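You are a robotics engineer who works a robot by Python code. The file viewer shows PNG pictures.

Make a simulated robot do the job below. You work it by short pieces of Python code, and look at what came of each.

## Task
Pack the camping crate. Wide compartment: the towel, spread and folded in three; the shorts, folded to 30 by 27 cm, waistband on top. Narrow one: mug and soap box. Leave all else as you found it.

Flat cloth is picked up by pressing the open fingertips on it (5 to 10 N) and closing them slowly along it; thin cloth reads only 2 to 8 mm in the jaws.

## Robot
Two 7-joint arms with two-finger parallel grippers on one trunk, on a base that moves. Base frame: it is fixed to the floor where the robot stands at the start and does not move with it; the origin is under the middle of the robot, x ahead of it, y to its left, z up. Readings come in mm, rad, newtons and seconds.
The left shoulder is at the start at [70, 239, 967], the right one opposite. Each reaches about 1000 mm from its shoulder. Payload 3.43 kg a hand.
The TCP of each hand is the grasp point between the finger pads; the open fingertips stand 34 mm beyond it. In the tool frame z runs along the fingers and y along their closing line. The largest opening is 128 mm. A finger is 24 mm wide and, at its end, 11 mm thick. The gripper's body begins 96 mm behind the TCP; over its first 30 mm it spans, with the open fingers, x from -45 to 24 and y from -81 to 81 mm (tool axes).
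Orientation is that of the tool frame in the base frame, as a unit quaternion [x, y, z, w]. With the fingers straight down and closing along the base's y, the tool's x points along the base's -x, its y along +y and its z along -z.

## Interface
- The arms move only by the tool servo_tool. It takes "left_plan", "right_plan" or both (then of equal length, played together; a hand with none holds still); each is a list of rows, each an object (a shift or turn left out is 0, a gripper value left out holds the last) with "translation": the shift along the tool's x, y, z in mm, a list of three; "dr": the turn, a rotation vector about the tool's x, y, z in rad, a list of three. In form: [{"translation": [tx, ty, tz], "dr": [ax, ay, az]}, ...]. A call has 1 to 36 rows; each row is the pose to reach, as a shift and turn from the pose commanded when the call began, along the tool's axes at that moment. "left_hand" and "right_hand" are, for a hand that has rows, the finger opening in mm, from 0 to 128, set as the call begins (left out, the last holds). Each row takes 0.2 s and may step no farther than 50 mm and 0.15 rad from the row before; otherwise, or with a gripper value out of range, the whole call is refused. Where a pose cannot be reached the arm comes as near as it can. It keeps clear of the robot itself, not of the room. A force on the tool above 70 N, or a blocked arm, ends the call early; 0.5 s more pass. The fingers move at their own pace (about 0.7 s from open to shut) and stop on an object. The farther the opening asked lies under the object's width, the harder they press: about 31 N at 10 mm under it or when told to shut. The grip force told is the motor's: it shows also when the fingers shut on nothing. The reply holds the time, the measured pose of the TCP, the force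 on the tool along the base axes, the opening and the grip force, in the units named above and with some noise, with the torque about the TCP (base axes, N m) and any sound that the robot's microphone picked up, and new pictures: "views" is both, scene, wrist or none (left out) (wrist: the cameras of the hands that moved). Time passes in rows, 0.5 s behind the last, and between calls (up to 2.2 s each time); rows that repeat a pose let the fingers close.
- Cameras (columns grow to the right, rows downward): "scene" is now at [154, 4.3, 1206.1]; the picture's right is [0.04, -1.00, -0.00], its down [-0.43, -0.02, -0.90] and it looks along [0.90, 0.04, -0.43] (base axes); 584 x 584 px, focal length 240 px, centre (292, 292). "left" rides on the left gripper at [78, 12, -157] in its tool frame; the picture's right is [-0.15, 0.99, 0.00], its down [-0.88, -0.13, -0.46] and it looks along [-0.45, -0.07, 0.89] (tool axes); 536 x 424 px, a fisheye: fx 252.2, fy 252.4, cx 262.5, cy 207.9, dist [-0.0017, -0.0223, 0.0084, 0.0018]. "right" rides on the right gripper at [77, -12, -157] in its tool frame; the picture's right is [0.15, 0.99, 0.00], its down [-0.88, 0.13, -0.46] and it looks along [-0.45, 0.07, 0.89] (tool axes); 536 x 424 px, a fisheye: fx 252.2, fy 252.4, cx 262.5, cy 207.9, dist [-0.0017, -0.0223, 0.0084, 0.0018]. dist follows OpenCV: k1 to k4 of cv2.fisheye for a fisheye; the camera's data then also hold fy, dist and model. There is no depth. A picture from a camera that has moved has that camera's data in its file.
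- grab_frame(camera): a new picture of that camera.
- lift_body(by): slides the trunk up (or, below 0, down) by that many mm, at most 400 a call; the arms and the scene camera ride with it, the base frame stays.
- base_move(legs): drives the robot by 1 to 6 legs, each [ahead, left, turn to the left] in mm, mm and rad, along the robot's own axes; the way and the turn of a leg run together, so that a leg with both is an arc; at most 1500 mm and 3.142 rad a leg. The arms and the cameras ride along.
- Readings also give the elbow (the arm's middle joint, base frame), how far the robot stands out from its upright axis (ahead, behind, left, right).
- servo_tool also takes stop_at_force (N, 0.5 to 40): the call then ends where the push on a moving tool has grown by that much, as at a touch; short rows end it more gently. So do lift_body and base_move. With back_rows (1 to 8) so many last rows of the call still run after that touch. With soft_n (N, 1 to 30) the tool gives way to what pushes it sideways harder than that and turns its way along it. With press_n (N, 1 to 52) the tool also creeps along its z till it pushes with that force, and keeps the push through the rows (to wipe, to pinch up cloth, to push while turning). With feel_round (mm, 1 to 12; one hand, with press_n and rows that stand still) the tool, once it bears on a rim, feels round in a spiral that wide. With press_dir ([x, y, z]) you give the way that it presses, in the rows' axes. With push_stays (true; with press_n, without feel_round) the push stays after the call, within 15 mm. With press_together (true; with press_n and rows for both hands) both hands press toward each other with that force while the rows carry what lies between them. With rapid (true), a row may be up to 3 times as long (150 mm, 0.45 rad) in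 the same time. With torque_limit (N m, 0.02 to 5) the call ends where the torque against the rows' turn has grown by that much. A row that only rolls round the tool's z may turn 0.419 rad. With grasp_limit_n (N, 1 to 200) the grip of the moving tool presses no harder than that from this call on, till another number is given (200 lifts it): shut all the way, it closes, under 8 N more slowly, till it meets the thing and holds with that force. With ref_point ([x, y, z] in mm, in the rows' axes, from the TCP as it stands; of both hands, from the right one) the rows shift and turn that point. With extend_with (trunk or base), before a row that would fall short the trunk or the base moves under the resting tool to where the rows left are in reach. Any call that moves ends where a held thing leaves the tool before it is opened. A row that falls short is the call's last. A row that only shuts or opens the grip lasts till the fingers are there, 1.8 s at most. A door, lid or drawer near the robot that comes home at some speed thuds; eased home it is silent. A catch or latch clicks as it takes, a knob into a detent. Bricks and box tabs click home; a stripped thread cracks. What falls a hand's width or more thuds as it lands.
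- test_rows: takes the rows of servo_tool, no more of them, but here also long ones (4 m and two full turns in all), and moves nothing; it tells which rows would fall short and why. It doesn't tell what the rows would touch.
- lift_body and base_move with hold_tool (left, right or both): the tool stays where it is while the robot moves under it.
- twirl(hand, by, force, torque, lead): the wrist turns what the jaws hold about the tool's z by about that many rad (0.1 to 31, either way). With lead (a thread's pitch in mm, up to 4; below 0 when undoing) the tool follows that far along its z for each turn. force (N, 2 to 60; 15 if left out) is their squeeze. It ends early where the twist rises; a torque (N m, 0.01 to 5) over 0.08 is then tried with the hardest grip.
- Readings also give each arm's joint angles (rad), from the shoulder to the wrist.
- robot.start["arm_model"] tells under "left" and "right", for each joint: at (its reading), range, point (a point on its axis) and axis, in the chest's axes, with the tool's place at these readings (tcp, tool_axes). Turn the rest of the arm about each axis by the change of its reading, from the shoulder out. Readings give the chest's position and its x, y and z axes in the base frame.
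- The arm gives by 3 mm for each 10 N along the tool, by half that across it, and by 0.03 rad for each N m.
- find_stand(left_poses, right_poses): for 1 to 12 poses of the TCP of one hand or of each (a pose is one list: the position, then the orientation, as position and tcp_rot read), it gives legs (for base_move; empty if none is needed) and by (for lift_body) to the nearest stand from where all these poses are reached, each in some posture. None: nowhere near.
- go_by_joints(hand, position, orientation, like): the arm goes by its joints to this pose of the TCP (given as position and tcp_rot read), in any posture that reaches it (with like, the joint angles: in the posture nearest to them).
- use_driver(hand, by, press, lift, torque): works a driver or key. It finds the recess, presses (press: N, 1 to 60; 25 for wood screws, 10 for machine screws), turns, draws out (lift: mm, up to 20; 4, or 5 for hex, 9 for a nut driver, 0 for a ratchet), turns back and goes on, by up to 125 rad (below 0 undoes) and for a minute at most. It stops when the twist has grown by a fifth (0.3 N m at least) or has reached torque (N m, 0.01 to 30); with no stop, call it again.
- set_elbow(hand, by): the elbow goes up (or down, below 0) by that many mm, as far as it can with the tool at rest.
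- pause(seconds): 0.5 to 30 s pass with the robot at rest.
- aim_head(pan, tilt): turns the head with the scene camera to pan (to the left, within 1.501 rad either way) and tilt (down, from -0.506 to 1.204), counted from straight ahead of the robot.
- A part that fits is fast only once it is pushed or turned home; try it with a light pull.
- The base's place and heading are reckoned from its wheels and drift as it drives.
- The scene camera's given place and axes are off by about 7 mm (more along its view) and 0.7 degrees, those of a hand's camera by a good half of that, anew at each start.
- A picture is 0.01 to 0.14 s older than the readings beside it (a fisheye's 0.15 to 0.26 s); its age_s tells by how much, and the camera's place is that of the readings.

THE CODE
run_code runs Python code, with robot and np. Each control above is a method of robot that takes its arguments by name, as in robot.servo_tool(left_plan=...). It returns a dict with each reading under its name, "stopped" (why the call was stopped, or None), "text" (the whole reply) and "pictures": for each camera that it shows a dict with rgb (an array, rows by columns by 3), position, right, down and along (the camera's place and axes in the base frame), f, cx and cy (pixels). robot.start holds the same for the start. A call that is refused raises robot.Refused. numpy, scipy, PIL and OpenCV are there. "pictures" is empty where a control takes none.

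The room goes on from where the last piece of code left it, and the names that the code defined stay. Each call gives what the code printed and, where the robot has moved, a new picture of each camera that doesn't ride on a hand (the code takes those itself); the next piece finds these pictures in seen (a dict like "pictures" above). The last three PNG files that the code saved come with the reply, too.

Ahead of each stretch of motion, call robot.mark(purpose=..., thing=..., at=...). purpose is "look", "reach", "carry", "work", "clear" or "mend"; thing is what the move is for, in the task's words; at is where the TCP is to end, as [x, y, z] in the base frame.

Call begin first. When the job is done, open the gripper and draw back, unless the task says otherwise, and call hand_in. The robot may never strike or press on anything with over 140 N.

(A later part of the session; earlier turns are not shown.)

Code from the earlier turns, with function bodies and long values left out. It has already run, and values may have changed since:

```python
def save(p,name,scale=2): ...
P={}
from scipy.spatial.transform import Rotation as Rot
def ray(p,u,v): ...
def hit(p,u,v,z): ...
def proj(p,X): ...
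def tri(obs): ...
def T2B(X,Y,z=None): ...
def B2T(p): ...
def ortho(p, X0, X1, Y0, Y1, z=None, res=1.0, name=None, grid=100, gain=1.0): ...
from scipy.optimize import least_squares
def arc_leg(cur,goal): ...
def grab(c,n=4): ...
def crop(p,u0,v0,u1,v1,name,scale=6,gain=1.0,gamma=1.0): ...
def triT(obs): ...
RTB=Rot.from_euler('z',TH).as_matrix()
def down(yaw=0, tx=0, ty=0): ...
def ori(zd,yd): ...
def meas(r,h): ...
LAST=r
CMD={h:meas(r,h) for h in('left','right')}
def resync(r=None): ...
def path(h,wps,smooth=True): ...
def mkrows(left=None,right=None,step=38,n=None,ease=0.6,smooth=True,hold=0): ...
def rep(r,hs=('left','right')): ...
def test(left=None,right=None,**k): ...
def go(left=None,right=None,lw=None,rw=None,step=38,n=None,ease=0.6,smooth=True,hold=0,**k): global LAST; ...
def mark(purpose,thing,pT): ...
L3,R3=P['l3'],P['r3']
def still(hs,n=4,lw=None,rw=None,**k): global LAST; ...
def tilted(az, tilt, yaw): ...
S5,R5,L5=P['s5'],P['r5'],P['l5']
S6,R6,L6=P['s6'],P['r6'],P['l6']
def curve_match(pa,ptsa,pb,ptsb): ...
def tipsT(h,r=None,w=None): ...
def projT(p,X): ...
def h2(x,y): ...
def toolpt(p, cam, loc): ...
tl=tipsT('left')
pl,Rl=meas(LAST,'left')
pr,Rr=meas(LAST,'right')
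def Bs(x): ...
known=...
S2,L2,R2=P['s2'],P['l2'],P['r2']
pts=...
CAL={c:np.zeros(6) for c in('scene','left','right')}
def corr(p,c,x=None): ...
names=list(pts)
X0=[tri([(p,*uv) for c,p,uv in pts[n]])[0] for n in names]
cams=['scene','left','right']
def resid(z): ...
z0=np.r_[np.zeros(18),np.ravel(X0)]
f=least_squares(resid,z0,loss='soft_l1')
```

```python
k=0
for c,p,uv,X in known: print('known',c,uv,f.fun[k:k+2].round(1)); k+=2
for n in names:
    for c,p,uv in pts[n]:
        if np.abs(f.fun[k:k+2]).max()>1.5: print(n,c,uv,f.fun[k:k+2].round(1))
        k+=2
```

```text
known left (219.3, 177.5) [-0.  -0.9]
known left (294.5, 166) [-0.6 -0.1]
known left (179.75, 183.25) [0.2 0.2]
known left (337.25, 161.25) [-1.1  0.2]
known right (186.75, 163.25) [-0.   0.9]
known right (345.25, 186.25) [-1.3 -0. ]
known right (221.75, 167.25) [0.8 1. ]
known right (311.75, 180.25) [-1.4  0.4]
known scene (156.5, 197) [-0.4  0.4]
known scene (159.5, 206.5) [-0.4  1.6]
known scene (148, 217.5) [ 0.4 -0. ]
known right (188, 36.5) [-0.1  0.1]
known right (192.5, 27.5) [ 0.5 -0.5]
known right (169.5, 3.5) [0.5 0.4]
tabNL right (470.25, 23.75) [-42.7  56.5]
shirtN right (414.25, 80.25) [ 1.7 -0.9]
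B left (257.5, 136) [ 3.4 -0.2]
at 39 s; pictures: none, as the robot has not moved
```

```python
pts['tabNL']=pts['tabNL'][:-1]
f=least_squares(resid,z0,loss='soft_l1'); print('after',np.sqrt(np.mean(f.fun**2)), np.abs(f.fun).max())
for i,c in enumerate(cams): CAL[c]=f.x[6*i:6*i+6]*np.array([1,1,1,.001,.001,.001]); print(c,f.x[6*i:6*i+6].round(1))
for i,n in enumerate(names): print(n,B2T(f.x[18+3*i:21+3*i]).round(1))
_grab=grab
def grab(c,n=3): return corr(_grab(c,n),c)
S6c,R6c,L6c=corr(S6,'scene'),corr(R6,'right'),corr(L6,'left')
print('B',triT([(S6c,219,213.5),(L6c,257.5,136)]),triT([(R6c,271,10.5),(L6c,257.5,136)]),triT([(R6c,271,10.5),(S6c,219,213.5)]))
print('D edge'); curve_match(L6c,[(274,160),(275.5,130),(276,100)],S6c,[(237,271),(233,252),(228,240),(221,215),(217,190),(212,167),(210,140),(211,110)])
for az in(-105,-115,-125):
    Rg=tilted(az,78,az+180); zd=Rg[:,2]
    tip=np.array([742,-2,1138.])
    test([(tip-zd*90,Rg),(tip-zd*15,Rg)])
```

```text
after 0.6673337611981369 2.998724947053282
scene [ 1.5 -0.4 -2.9 -5.  -5.2 12.8]
left [ 2.5  0.1  1.9 -6.4  5.3  3.1]
right [-1.8  1.3  5.   8.5  3.9  0.8]
tabNL [529.  287.3 777.5]
tabFL [1225.9  272.1  779. ]
shirtN [578.3 385.  802.1]
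shirtF [1067.6  375.2  803.5]
woodF [1222.6  293.1  800.1]
fartip [867.8 -49.2 779.3]
fartop [893.5 -44.8 792.4]
neartip [638.1  53.6 783.7]
nearleft [668.3 100.5 790.6]
B [ 739.6   -2.  1125.3]
D [753.4   2.6 939.8]
low [765.2  21.4 896.3]
B (array([ 741.1,   -0.7, 1124.7]), [1.5, 1.5]) (array([ 740.8,   -2.5, 1126.2]), [1.6, 1.6]) (array([ 738. ,   -1.6, 1124.9]), [0.5, 0.5])
D edge
(274, 160) [226. 233.] [ 726.   -7. 1087.] [0.0, 0.0]
(275.5, 130) [222. 219.] [ 720.  -10. 1128.] [0.1, 0.1]
(276, 100) [219. 202.] [ 715.  -15. 1165.] [0.1, 0.1]
6 rows: every row is in reach
8 rows: every row is in reach
10 rows: every row is in reach
at 39 s; pictures: scene
```

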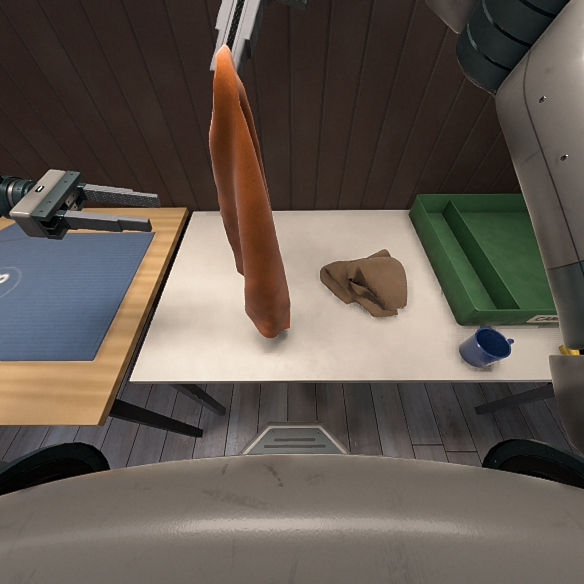

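```python
az=-105; Rg=tilted(az,80,az+180+90+0) 
# camera up, closing horizontal
Rg=ori([np.cos(np.radians(az))*np.sin(np.radians(80)),np.sin(np.radians(az))*np.sin(np.radians(80)),-np.cos(np.radians(80))],[np.sin(np.radians(az)),-np.cos(np.radians(az)),0])
print(Rg.round(2), CMD['left'][1].round(2))
zd=Rg[:,2]; tipG=np.array([741.1,-28.2,1137.])
tcpG=tipG-34*zd
mark('reach','second towel corner',tcpG)
r=go([(tcpG-zd*75,Rg),(tcpG-zd*36,Rg)],lw=26,step=25)
P['l7']=grab('left',2); P['r7']=grab('right',2); P['s7']=grab('scene',2)
crop(P['l7'],190,80,350,280,'a.png',5,gain=1.4,gamma=0.8)
crop(P['r7'],190,0,370,120,'b.png',6,gain=1.5,gamma=0.7)
crop(P['s7'],160,160,275,280,'c.png',7,gain=1.4,gamma=0.8)
```

```text
[[-0.04 -0.97 -0.25]
 [-0.17  0.26 -0.95]
 [ 0.98  0.   -0.17]] [[ 0.02 -1.    0.09]
 [-0.21 -0.09 -0.97]
 [ 0.98  0.   -0.21]]
left T [ 758.9   37.9 1149.8] err [-0.  -0.4  0.6] 0.008 F [ 1.4 -0.9 -1. ] w 25.6 gf 0.2 q [ 1.71  1.04 -1.82  1.76 -0.08  1.1  -1.64] elb [ 541.  455. 1240.]
t 40.9 stopped None ["left joints allow a turn about the tool's z of: [2.269, -5.061]"] chest [ 226. -132. 1214.]
at 41 s; pictures: scene, a.png, b.png, c.png
```

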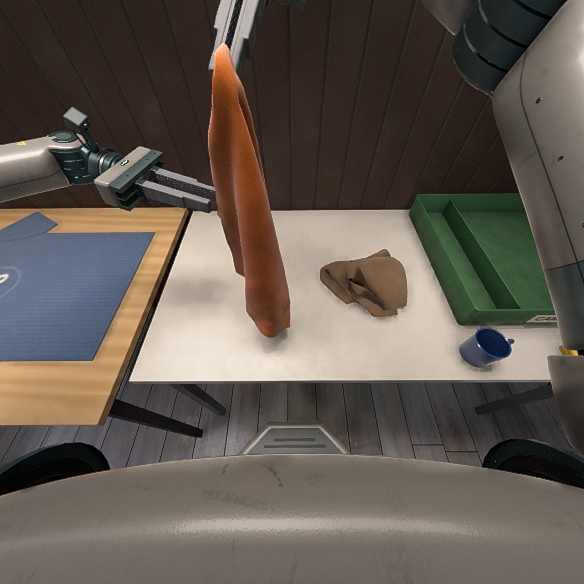

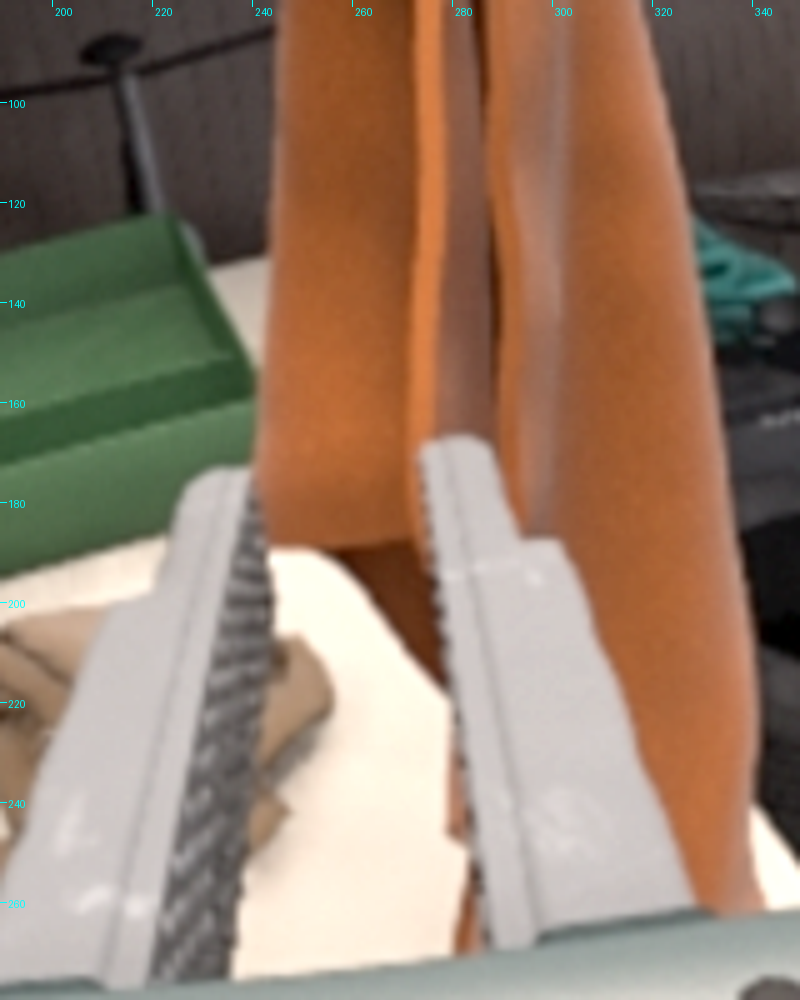

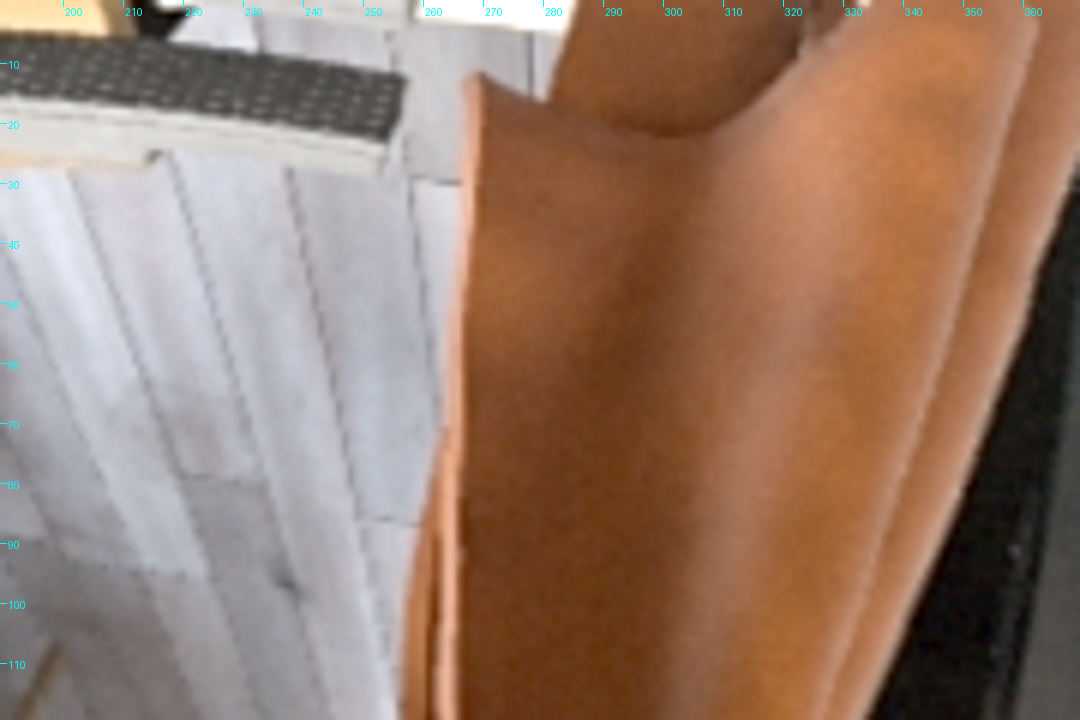

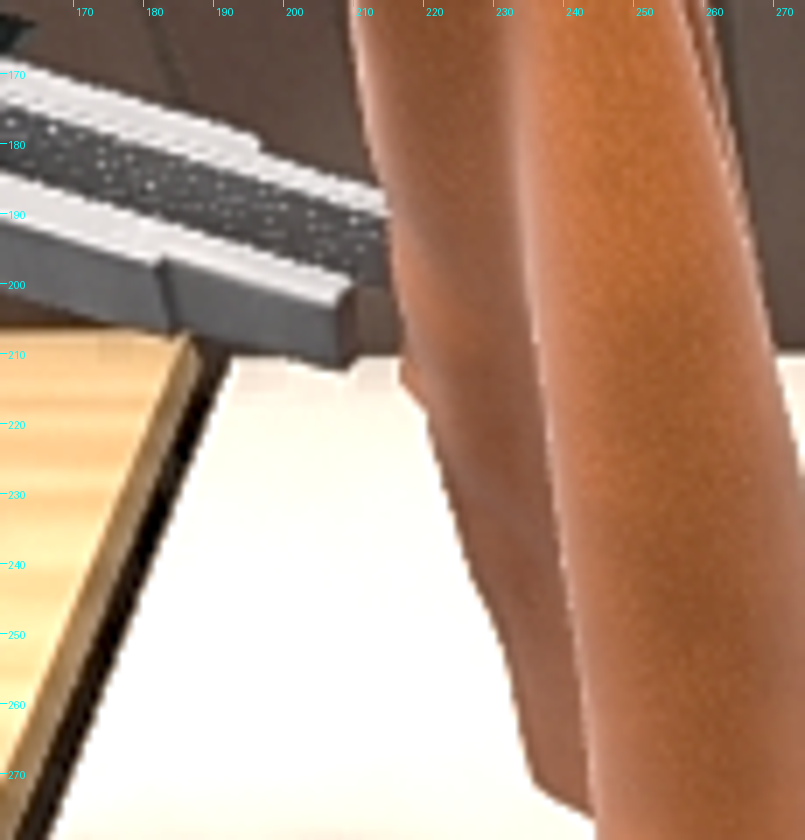

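```python
S7,R7,L7=P['s7'],P['r7'],P['l7']
pl,Rl=meas(LAST,'left')
def intool(h,X): p,Rm=meas(LAST,h); return (Rm.T@(np.asarray(X)-p)).round(1)
Bp,e=triT([(S7,216.5,214),(R7,268.5,11.5)]); print(Bp,e,intool('left',Bp),projT(L7,Bp))
def curve3(pa,ptsa,pb,ptsb):
    ptsb=np.array(ptsb,float); t=np.linspace(0,len(ptsb)-1,300); out=[]
    cb=np.stack([np.interp(t,np.arange(len(ptsb)),ptsb[:,i]) for i in range(2)],1)
    for u,v in ptsa:
        res=[tri([(pa,u,v),(pb,a,b)]) for a,b in cb]; k=int(np.argmin([sum(e) for X,e in res])); out.append(B2T(res[k][0]))
    return np.array(out)
for X in curve3(L7,[(273.5,185),(273.5,170),(275,140),(275.5,100)],R7,[(268.5,11.5),(267,40),(265.5,70),(264,110)]): print('B',X.round(0),intool('left',X))
for X in curve3(L7,[(293,180),(291.5,160),(291,140),(289,110)],S7,[(236,271),(231,250),(227,240),(220.5,218),(215,190),(210,167)]): print('D',X.round(0),intool('left',X))
for (u,v),z in zip([(278,17),(290,22),(303,23)],[1125,1125,1124]):
    X=B2T(hit(R7,u,v,z)); print('flap',X.round(0),intool('left',X))
```

```text
[ 734.7    1.4 1125.9] [0.7, 0.7] [-16.4  13.8  45.1] [276.18  195.383]
B [ 735.   -2. 1135.] [-7.1 12.7 46.8]
B [ 732.   -5. 1147.] [ 5.8 14.5 48.5]
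B [ 726.  -12. 1171.] [30.6 19.2 52. ]
B [ 719.  -20. 1203.] [63.4 24.3 56.5]
D [ 714.  -10. 1129.] [-10.8  31.1  61.2]
D [ 713.  -12. 1149.] [ 9.2 31.4 59.3]
D [ 711.  -14. 1167.] [27.4 32.9 58.8]
D [ 709.  -17. 1193.] [53.4 34.4 57.8]
flap [ 727.  -10. 1125.] [-15.1  17.9  57.9]
flap [ 722.  -24. 1125.] [-12.6  19.3  72.6]
flap [ 723.  -39. 1124.] [-11.   14.4  86.9]
at 41 s; pictures: none, as the robot has not moved
```

```python
p0,R0=CMD['left']
w1=p0+R0@np.array([-2,6.5,8]); w2=p0+R0@np.array([-3,7.5,36])
r=go([w1,w2],n=4)
P['l8']=grab('left',2); P['r8']=grab('right',2); P['s8']=grab('scene',2)
crop(P['l8'],190,80,350,280,'a.png',5,gain=1.4,gamma=0.8)
crop(P['r8'],190,0,370,120,'b.png',6,gain=1.5,gamma=0.7)
crop(P['s8'],160,160,275,280,'c.png',7,gain=1.4,gamma=0.8)
```

```text
left T [ 741.9    6.1 1140.6] err [-0.8 -0.5  0.7] 0.008 F [ 1.1 -1.3 -1. ] w 25.6 gf 0.0 q [ 1.68  1.02 -1.8   1.84 -0.1   1.   -1.63] elb [ 547.  451. 1235.]
t 42.4 stopped None ["left joints allow a turn about the tool's z of: [2.443, -5.061]"] chest [ 226. -132. 1214.]
at 46 s; pictures: scene, a.png, b.png, c.png
```

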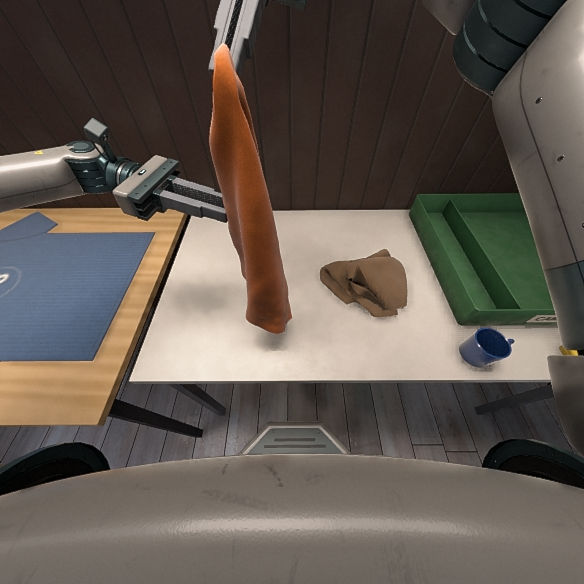

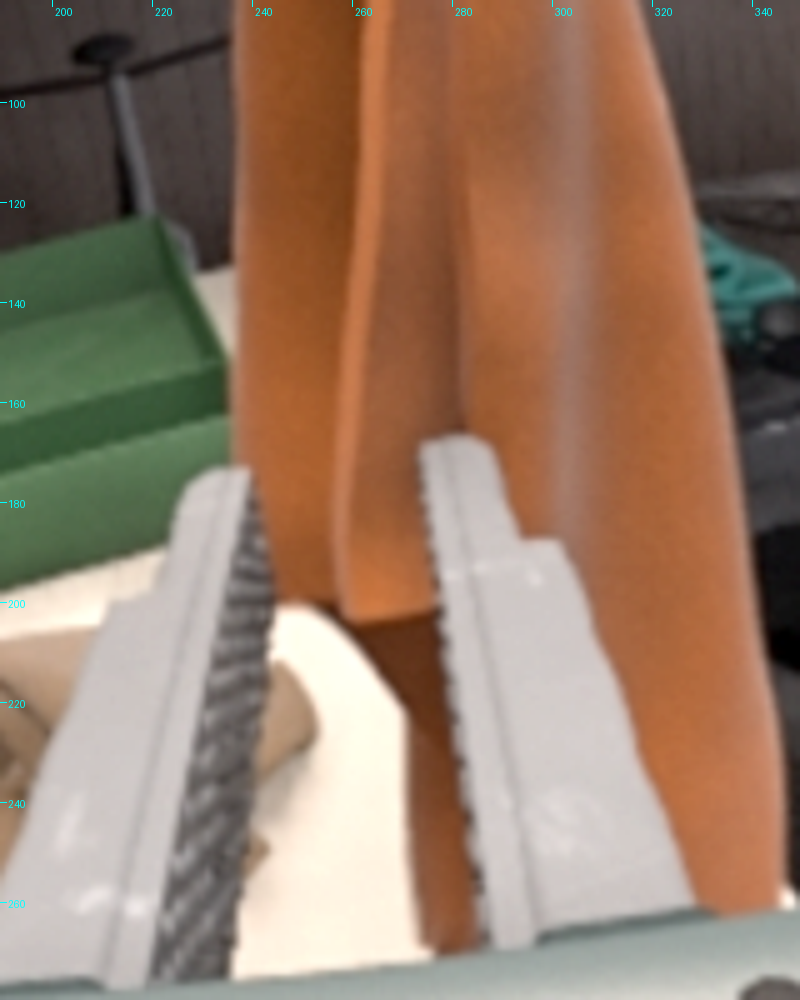

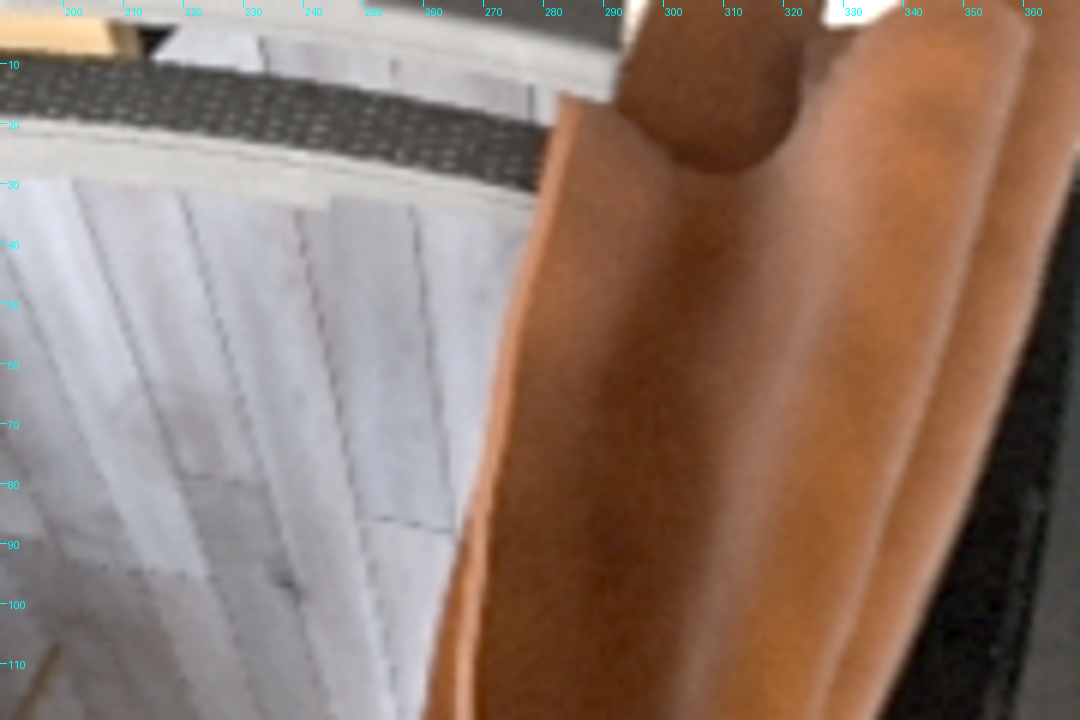

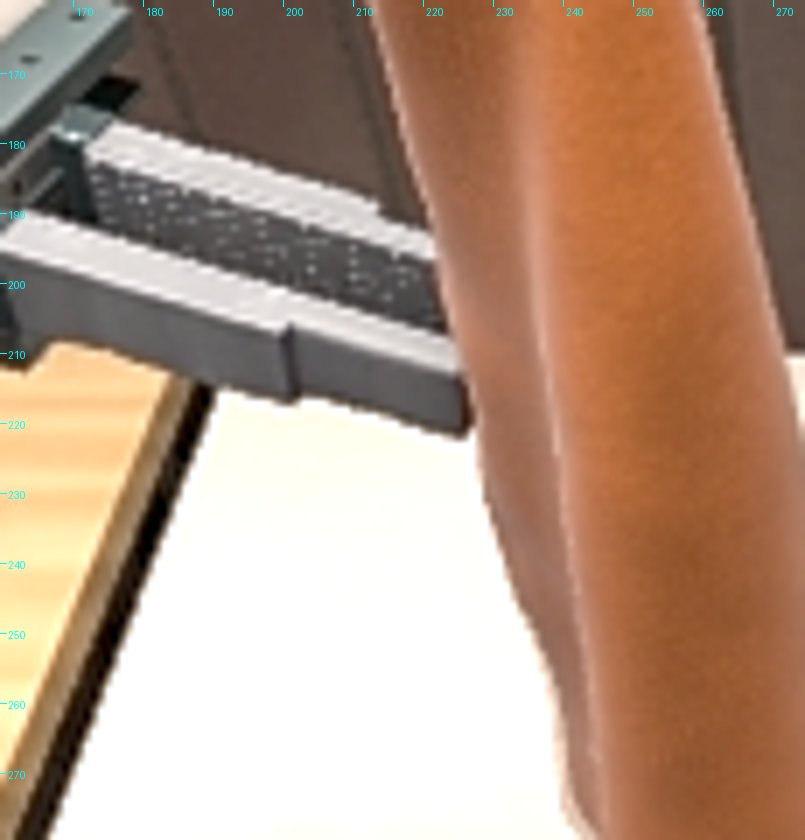

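```python
P['l8']=grab('left',2); P['r8']=grab('right',2); P['s8']=grab('scene',2)
S8,R8,L8=P['s8'],P['r8'],P['l8']
crop(P['l8'],210,130,330,280,'a.png',6,gain=1.4,gamma=0.8)
crop(P['r8'],240,0,350,80,'b.png',9,gain=1.5,gamma=0.7)
Bp,e=triT([(L8,259,203),(R8,283.5,15)]); print(Bp,e,intool('left',Bp))
for X in curve3(L8,[(257.5,185),(258.5,170),(261,140)],R8,[(283.5,15),(279,35),(274,55),(270,85),(267,110)]): print('B',X.round(0),intool('left',X))
for k,X in tipsT('left').items(): print(k,projT(L8,X).round(1),projT(R8,X).round(1))
```

```text
[ 735.2  -16.8 1125.6] [2.5, 2.5] [-10.7   0.4  26. ]
B [ 735.  -20. 1139.] [ 2.8 -0.3 26.6]
B [ 732.  -21. 1151.] [14.8  2.3 26.6]
B [ 726.  -23. 1173.] [37.6  7.7 26.4]
(-1, -1) [245.5 200.1] [293.1   5.8]
(-1, 1) [276.1 195.9] [287.9  21.5]
(1, -1) [240.2 173.2] [291.2  17.2]
(1, 1) [272.3 168.5] [285.8  33.3]
at 46 s; pictures: a.png, b.png
```

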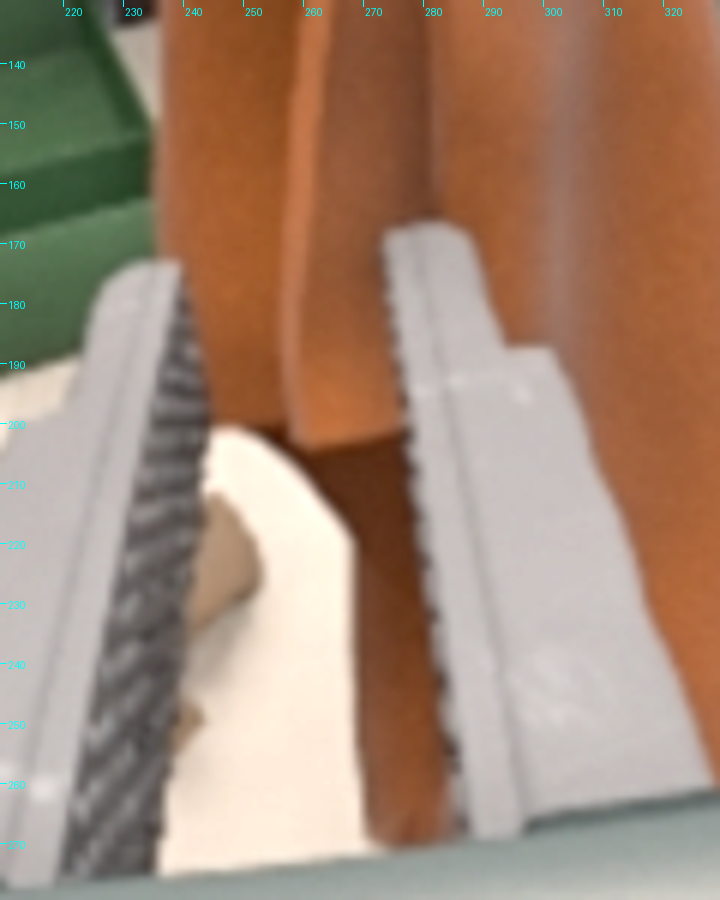

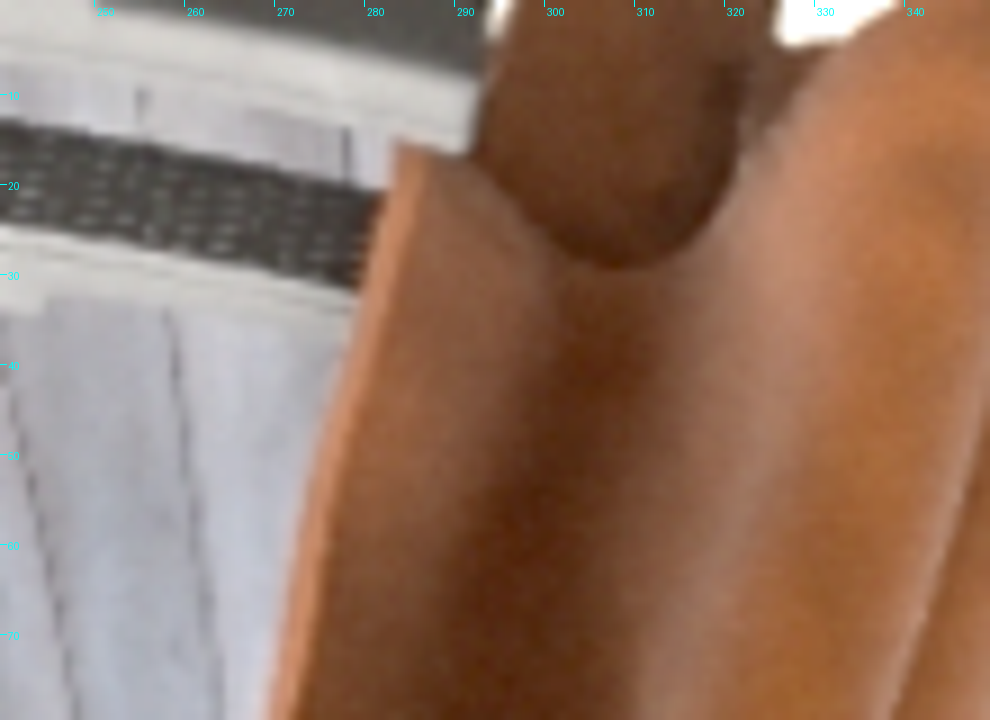

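```python
mark('mend','second towel corner',CMD['left'][0])
p0,R0=CMD['left']
r=go([p0+R0@np.array([-1,-2,-13]),p0+R0@np.array([-2,-7,-12]),p0+R0@np.array([-2,-7,0])],n=6)
for _ in range(3): robot.grab_frame(camera='left')
P['l8']=grab('left',2); P['r8']=grab('right',2); P['s8']=grab('scene',2)
S8,R8,L8=P['s8'],P['r8'],P['l8']
crop(P['l8'],210,130,330,280,'a.png',6,gain=1.4,gamma=0.8)
crop(P['r8'],240,0,350,80,'b.png',9,gain=1.5,gamma=0.7)
crop(P['s8'],160,160,275,280,'c.png',7,gain=1.4,gamma=0.8)
```

```text
left T [ 748.9    4.9 1138.5] err [-0.6 -0.2  0.5] 0.008 F [ 1.2 -1.2 -1.3] w 25.6 gf 0.0 q [ 1.68  1.01 -1.82  1.82 -0.09  1.   -1.65] elb [ 552.  447. 1236.]
t 47.9 stopped None ["left joints allow a turn about the tool's z of: [2.443, -5.061]"] chest [ 226. -132. 1215.]
at 52 s; pictures: scene, a.png, b.png, c.png
```

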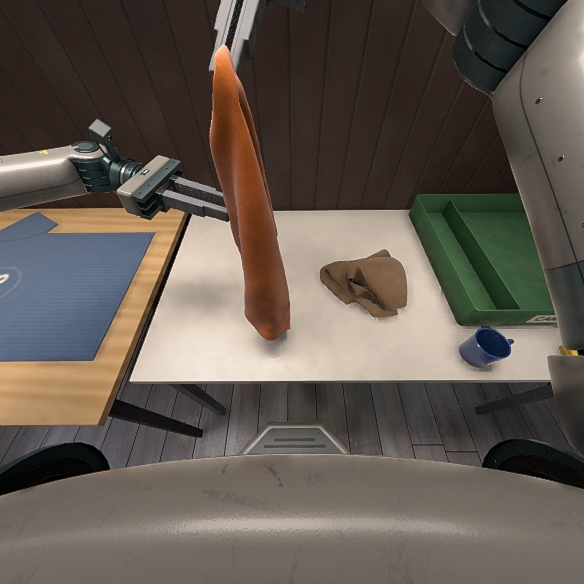

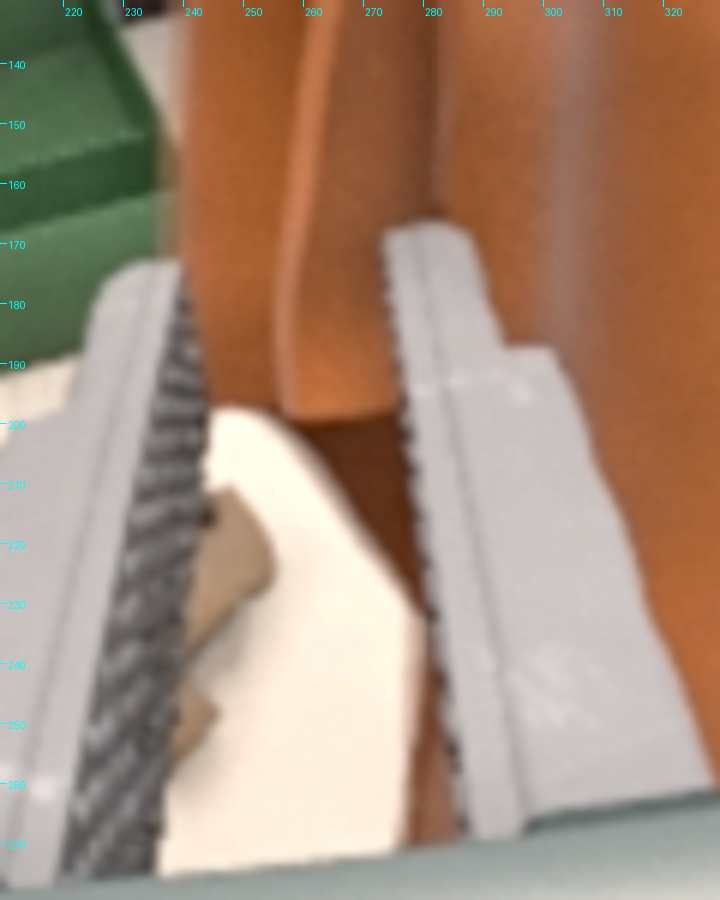

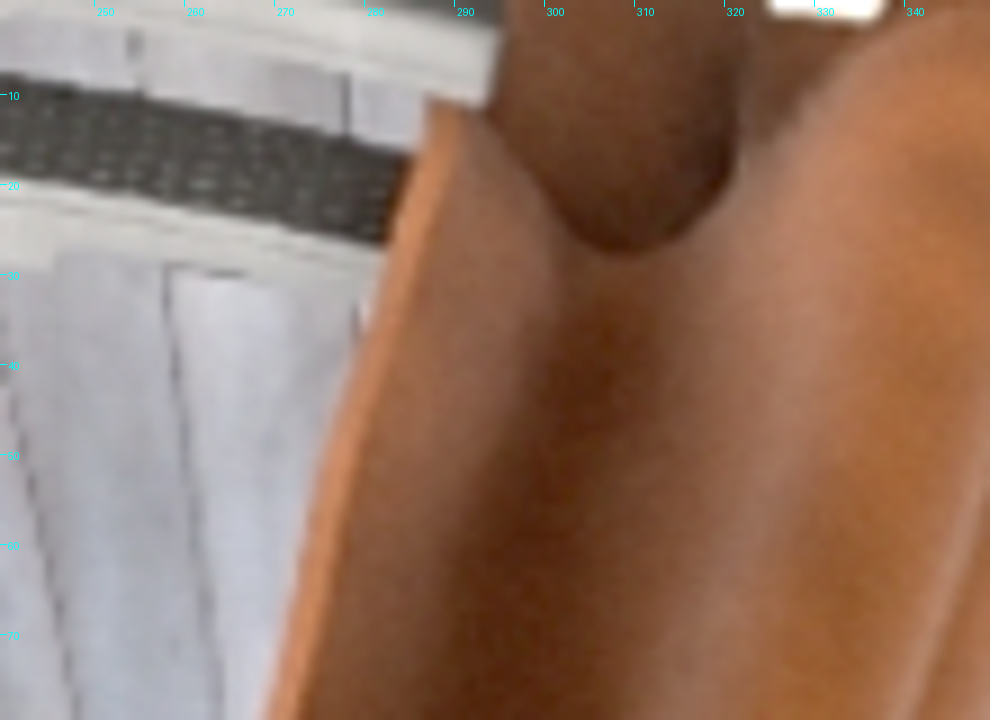

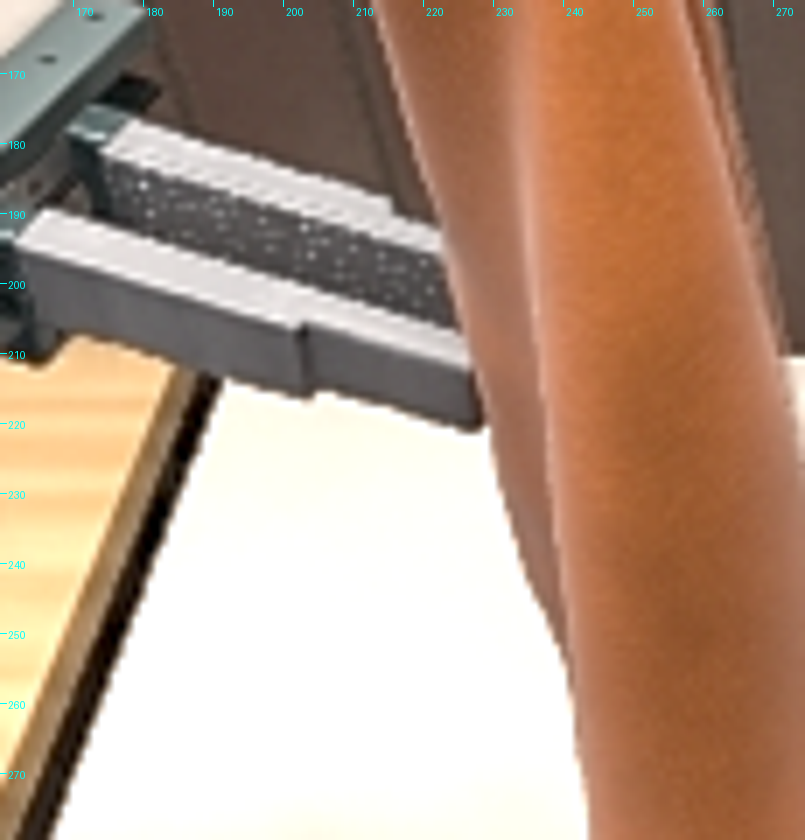

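```python
def side(az,t):
    a,t=np.radians(az),np.radians(t)
    return ori([np.cos(a)*np.sin(t),np.sin(a)*np.sin(t),-np.cos(t)],[np.sin(a),-np.cos(a),0])
Rg=side(-136,82); zd=Rg[:,2]
tipB=np.array([735.5,-3,1138.])
tcp=tipB-zd*(34+12)
p0,R0=CMD['left']
W=[(p0-R0[:,2]*25,side(-112,80)),(tcp,Rg)]
test(W)
mark('mend','second towel corner',tcp)
r=go(W,step=25,lw=28)
for _ in range(3): robot.grab_frame(camera='left')
P['l9']=grab('left',2); P['r9']=grab('right',2); P['s9']=grab('scene',2)
S9,R9,L9=P['s9'],P['r9'],P['l9']
crop(L9,190,100,350,260,'a.png',6,gain=1.4,gamma=0.8)
crop(R9,220,0,350,100,'b.png',8,gain=1.5,gamma=0.7)
crop(S9,160,160,275,280,'c.png',7,gain=1.4,gamma=0.8)
```

```text
6 rows: every row is in reach
left T [ 767.7   27.8 1144.8] err [-0.6 -0.9  0.4] 0.006 F [ 0.1 -3.6 -0.5] w 28.8 gf 0.1 q [ 1.62  0.72 -1.76  1.34 -0.09  1.73 -1.74] elb [ 640.  357. 1228.]
t 54.2 stopped None ["left joints allow a turn about the tool's z of: [1.92, -5.061]"] chest [ 227. -133. 1217.]
at 58 s; pictures: scene, a.png, b.png, c.png
```

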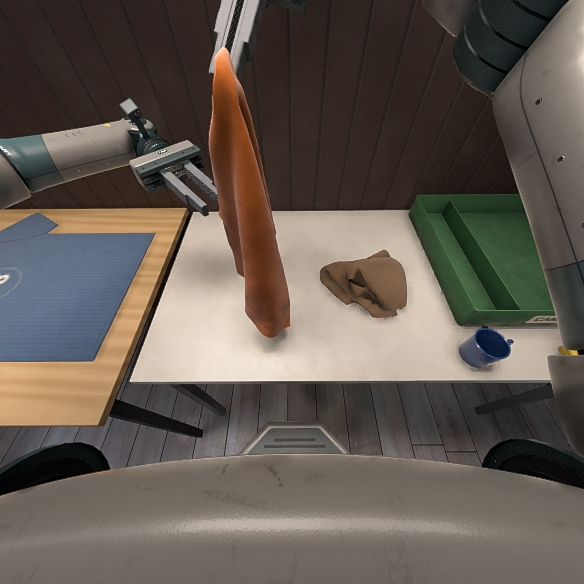

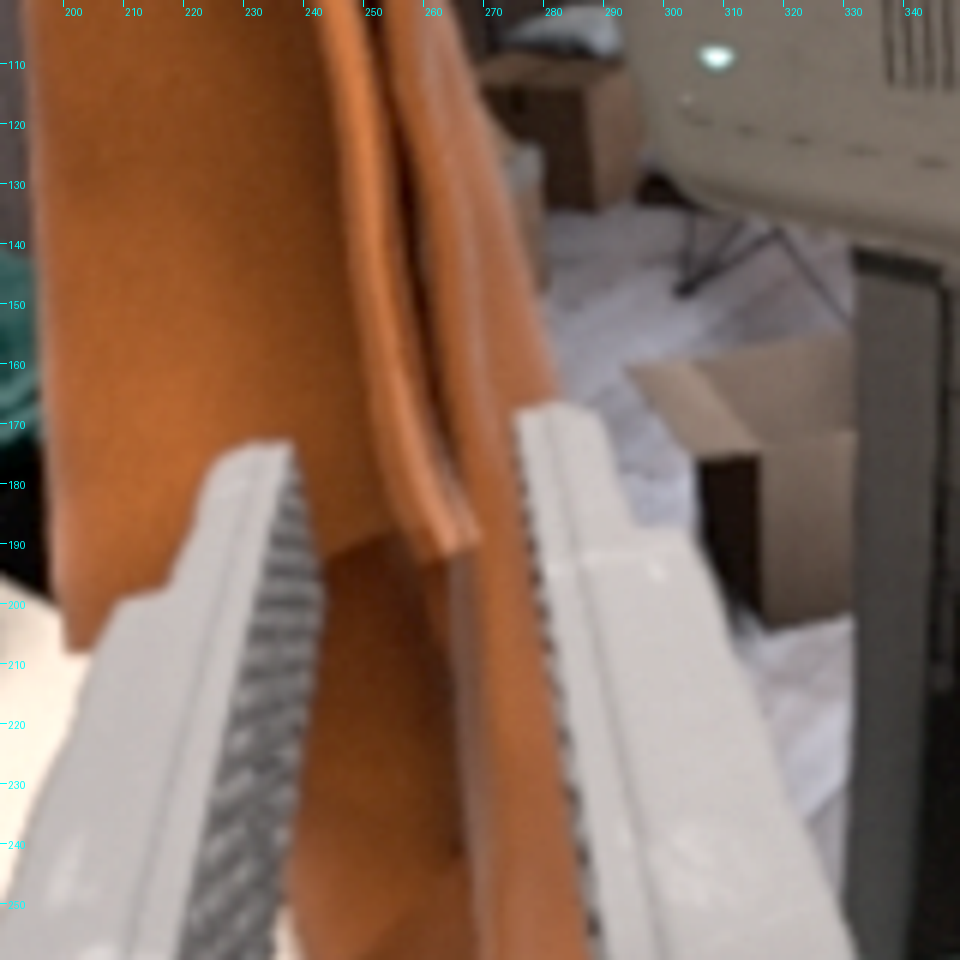

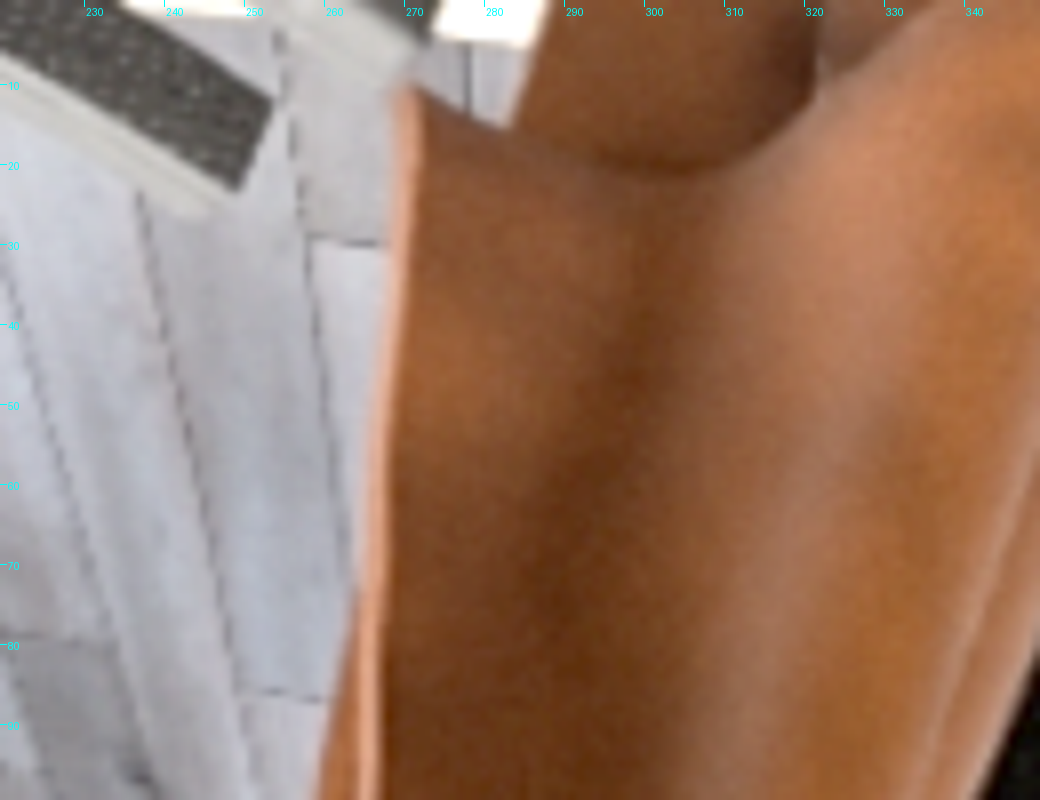

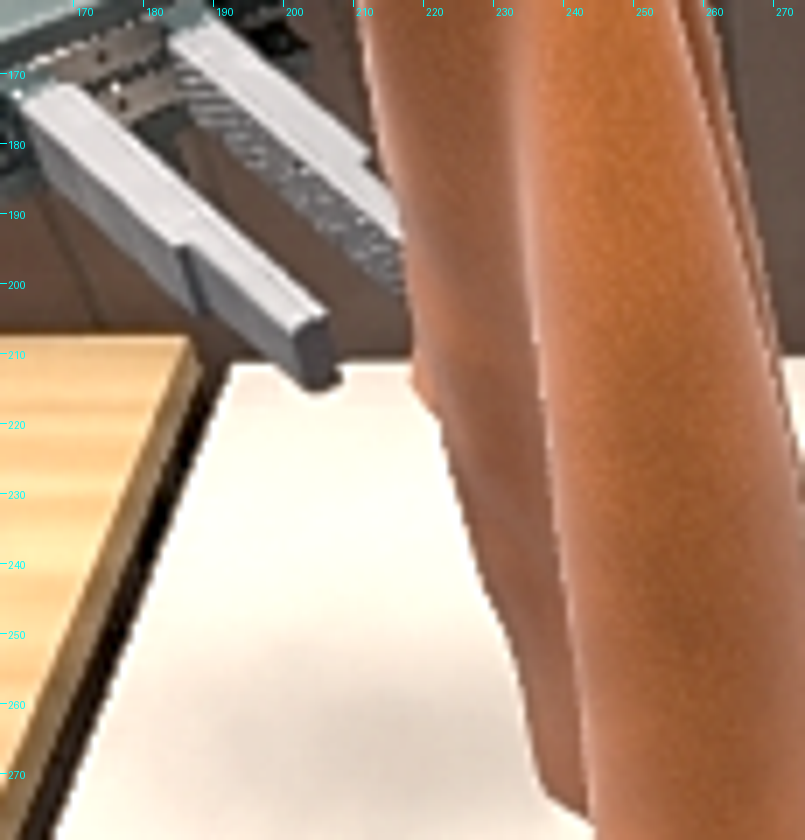

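```python
P['l9']=grab('left',2); P['r9']=grab('right',2); P['s9']=grab('scene',2)
S9,R9,L9=P['s9'],P['r9'],P['l9']
crop(L9,220,130,310,260,'a.png',7,gain=1.4,gamma=0.8)
Bp,e=triT([(L9,264.5,192),(R9,270.5,10.5),(S9,218,214)]); print(Bp,e,intool('left',Bp))
for X in curve3(L9,[(259,180),(254,165),(250,140)],R9,[(270.5,10.5),(269,35),(267.5,55),(266,85),(264,110)]): print('B',X.round(0),intool('left',X))
for X in curve3(L9,[(267,220),(266,200),(264.5,175),(262,155),(259,130)],S9,[(237,272),(232,250),(228,240),(222,218),(217,190),(211,165)]): print('D',X.round(0),intool('left',X))
```

```text
[ 736.1   -0.7 1126.8] [1.9, 1.8, 1.2] [-12.2   1.4  44.5]
B [ 734.   -5. 1137.] [-1.6  0.1 47.5]
B [ 733.   -9. 1150.] [12.1 -2.1 48.9]
B [ 728.  -14. 1170.] [33.  -2.3 53.3]
D [ 730.   -8. 1089.] [-48.5   0.9  58.9]
D [ 725.   -9. 1109.] [-27.7   2.8  60.9]
D [ 720.  -12. 1133.] [-3.3  4.8 63. ]
D [ 716.  -15. 1151.] [15.2  5.4 65.4]
D [ 712.  -18. 1173.] [37.9  6.1 67.7]
at 58 s; pictures: a.png
```

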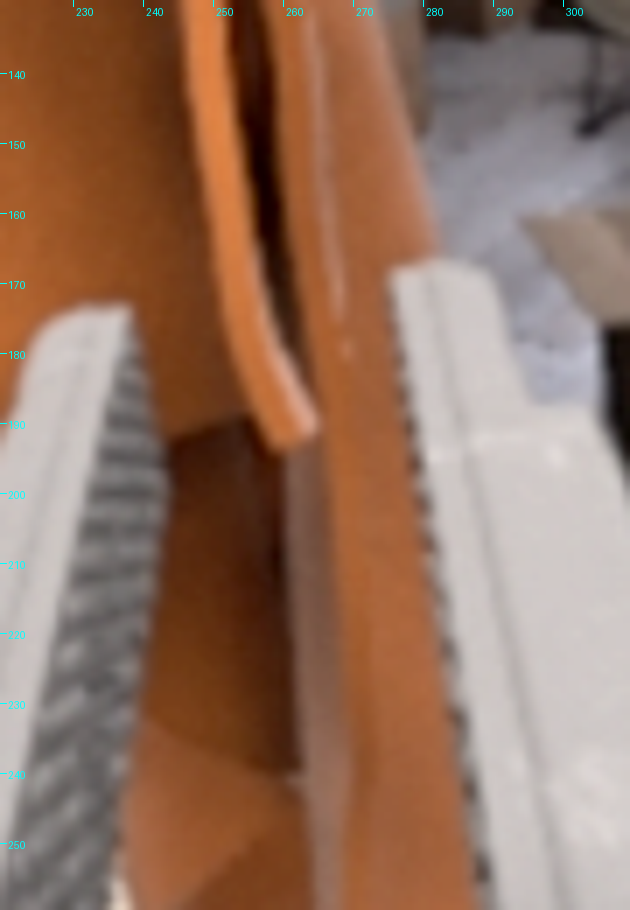

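```python
p0,R0=CMD['left']
mark('reach','second towel corner',p0+R0@np.array([-2,-1,27]))
r=go([p0+R0@np.array([-2,-1,27])],n=3)
r=still(['left'],n=2,lw=0)
P['l9']=grab('left',2); P['r9']=grab('right',2); P['s9']=grab('scene',2)
S9,R9,L9=P['s9'],P['r9'],P['l9']
crop(L9,190,100,350,260,'a.png',6,gain=1.4,gamma=0.8)
crop(R9,220,0,350,100,'b.png',8,gain=1.5,gamma=0.7)
crop(S9,160,160,275,280,'c.png',7,gain=1.4,gamma=0.8)
```

```text
left T [ 749.     9.1 1138.6] err [-0.9 -0.4 -0.1] 0.008 F [ 0.3 -2.8 -0.5] w 28.8 gf 0.0 q [ 1.62  0.73 -1.78  1.43 -0.09  1.64 -1.75] elb [ 638.  360. 1229.]
t 58.6 stopped None ["left joints allow a turn about the tool's z of: [1.92, -5.236]"] chest [ 227. -133. 1220.]
left T [ 749.3    9.2 1138.9] err [-0.6 -0.3  0.2] 0.001 F [ 0.5 -2.4 -0.2] w 2.7 gf 31.2 q [ 1.62  0.73 -1.78  1.43 -0.1   1.64 -1.75] elb [ 638.  361. 1230.]
t 59.7 stopped None ["left joints allow a turn about the tool's z of: [1.92, -5.236]"] chest [ 227. -133. 1220.]
at 60 s; pictures: scene, a.png, b.png, c.png
```

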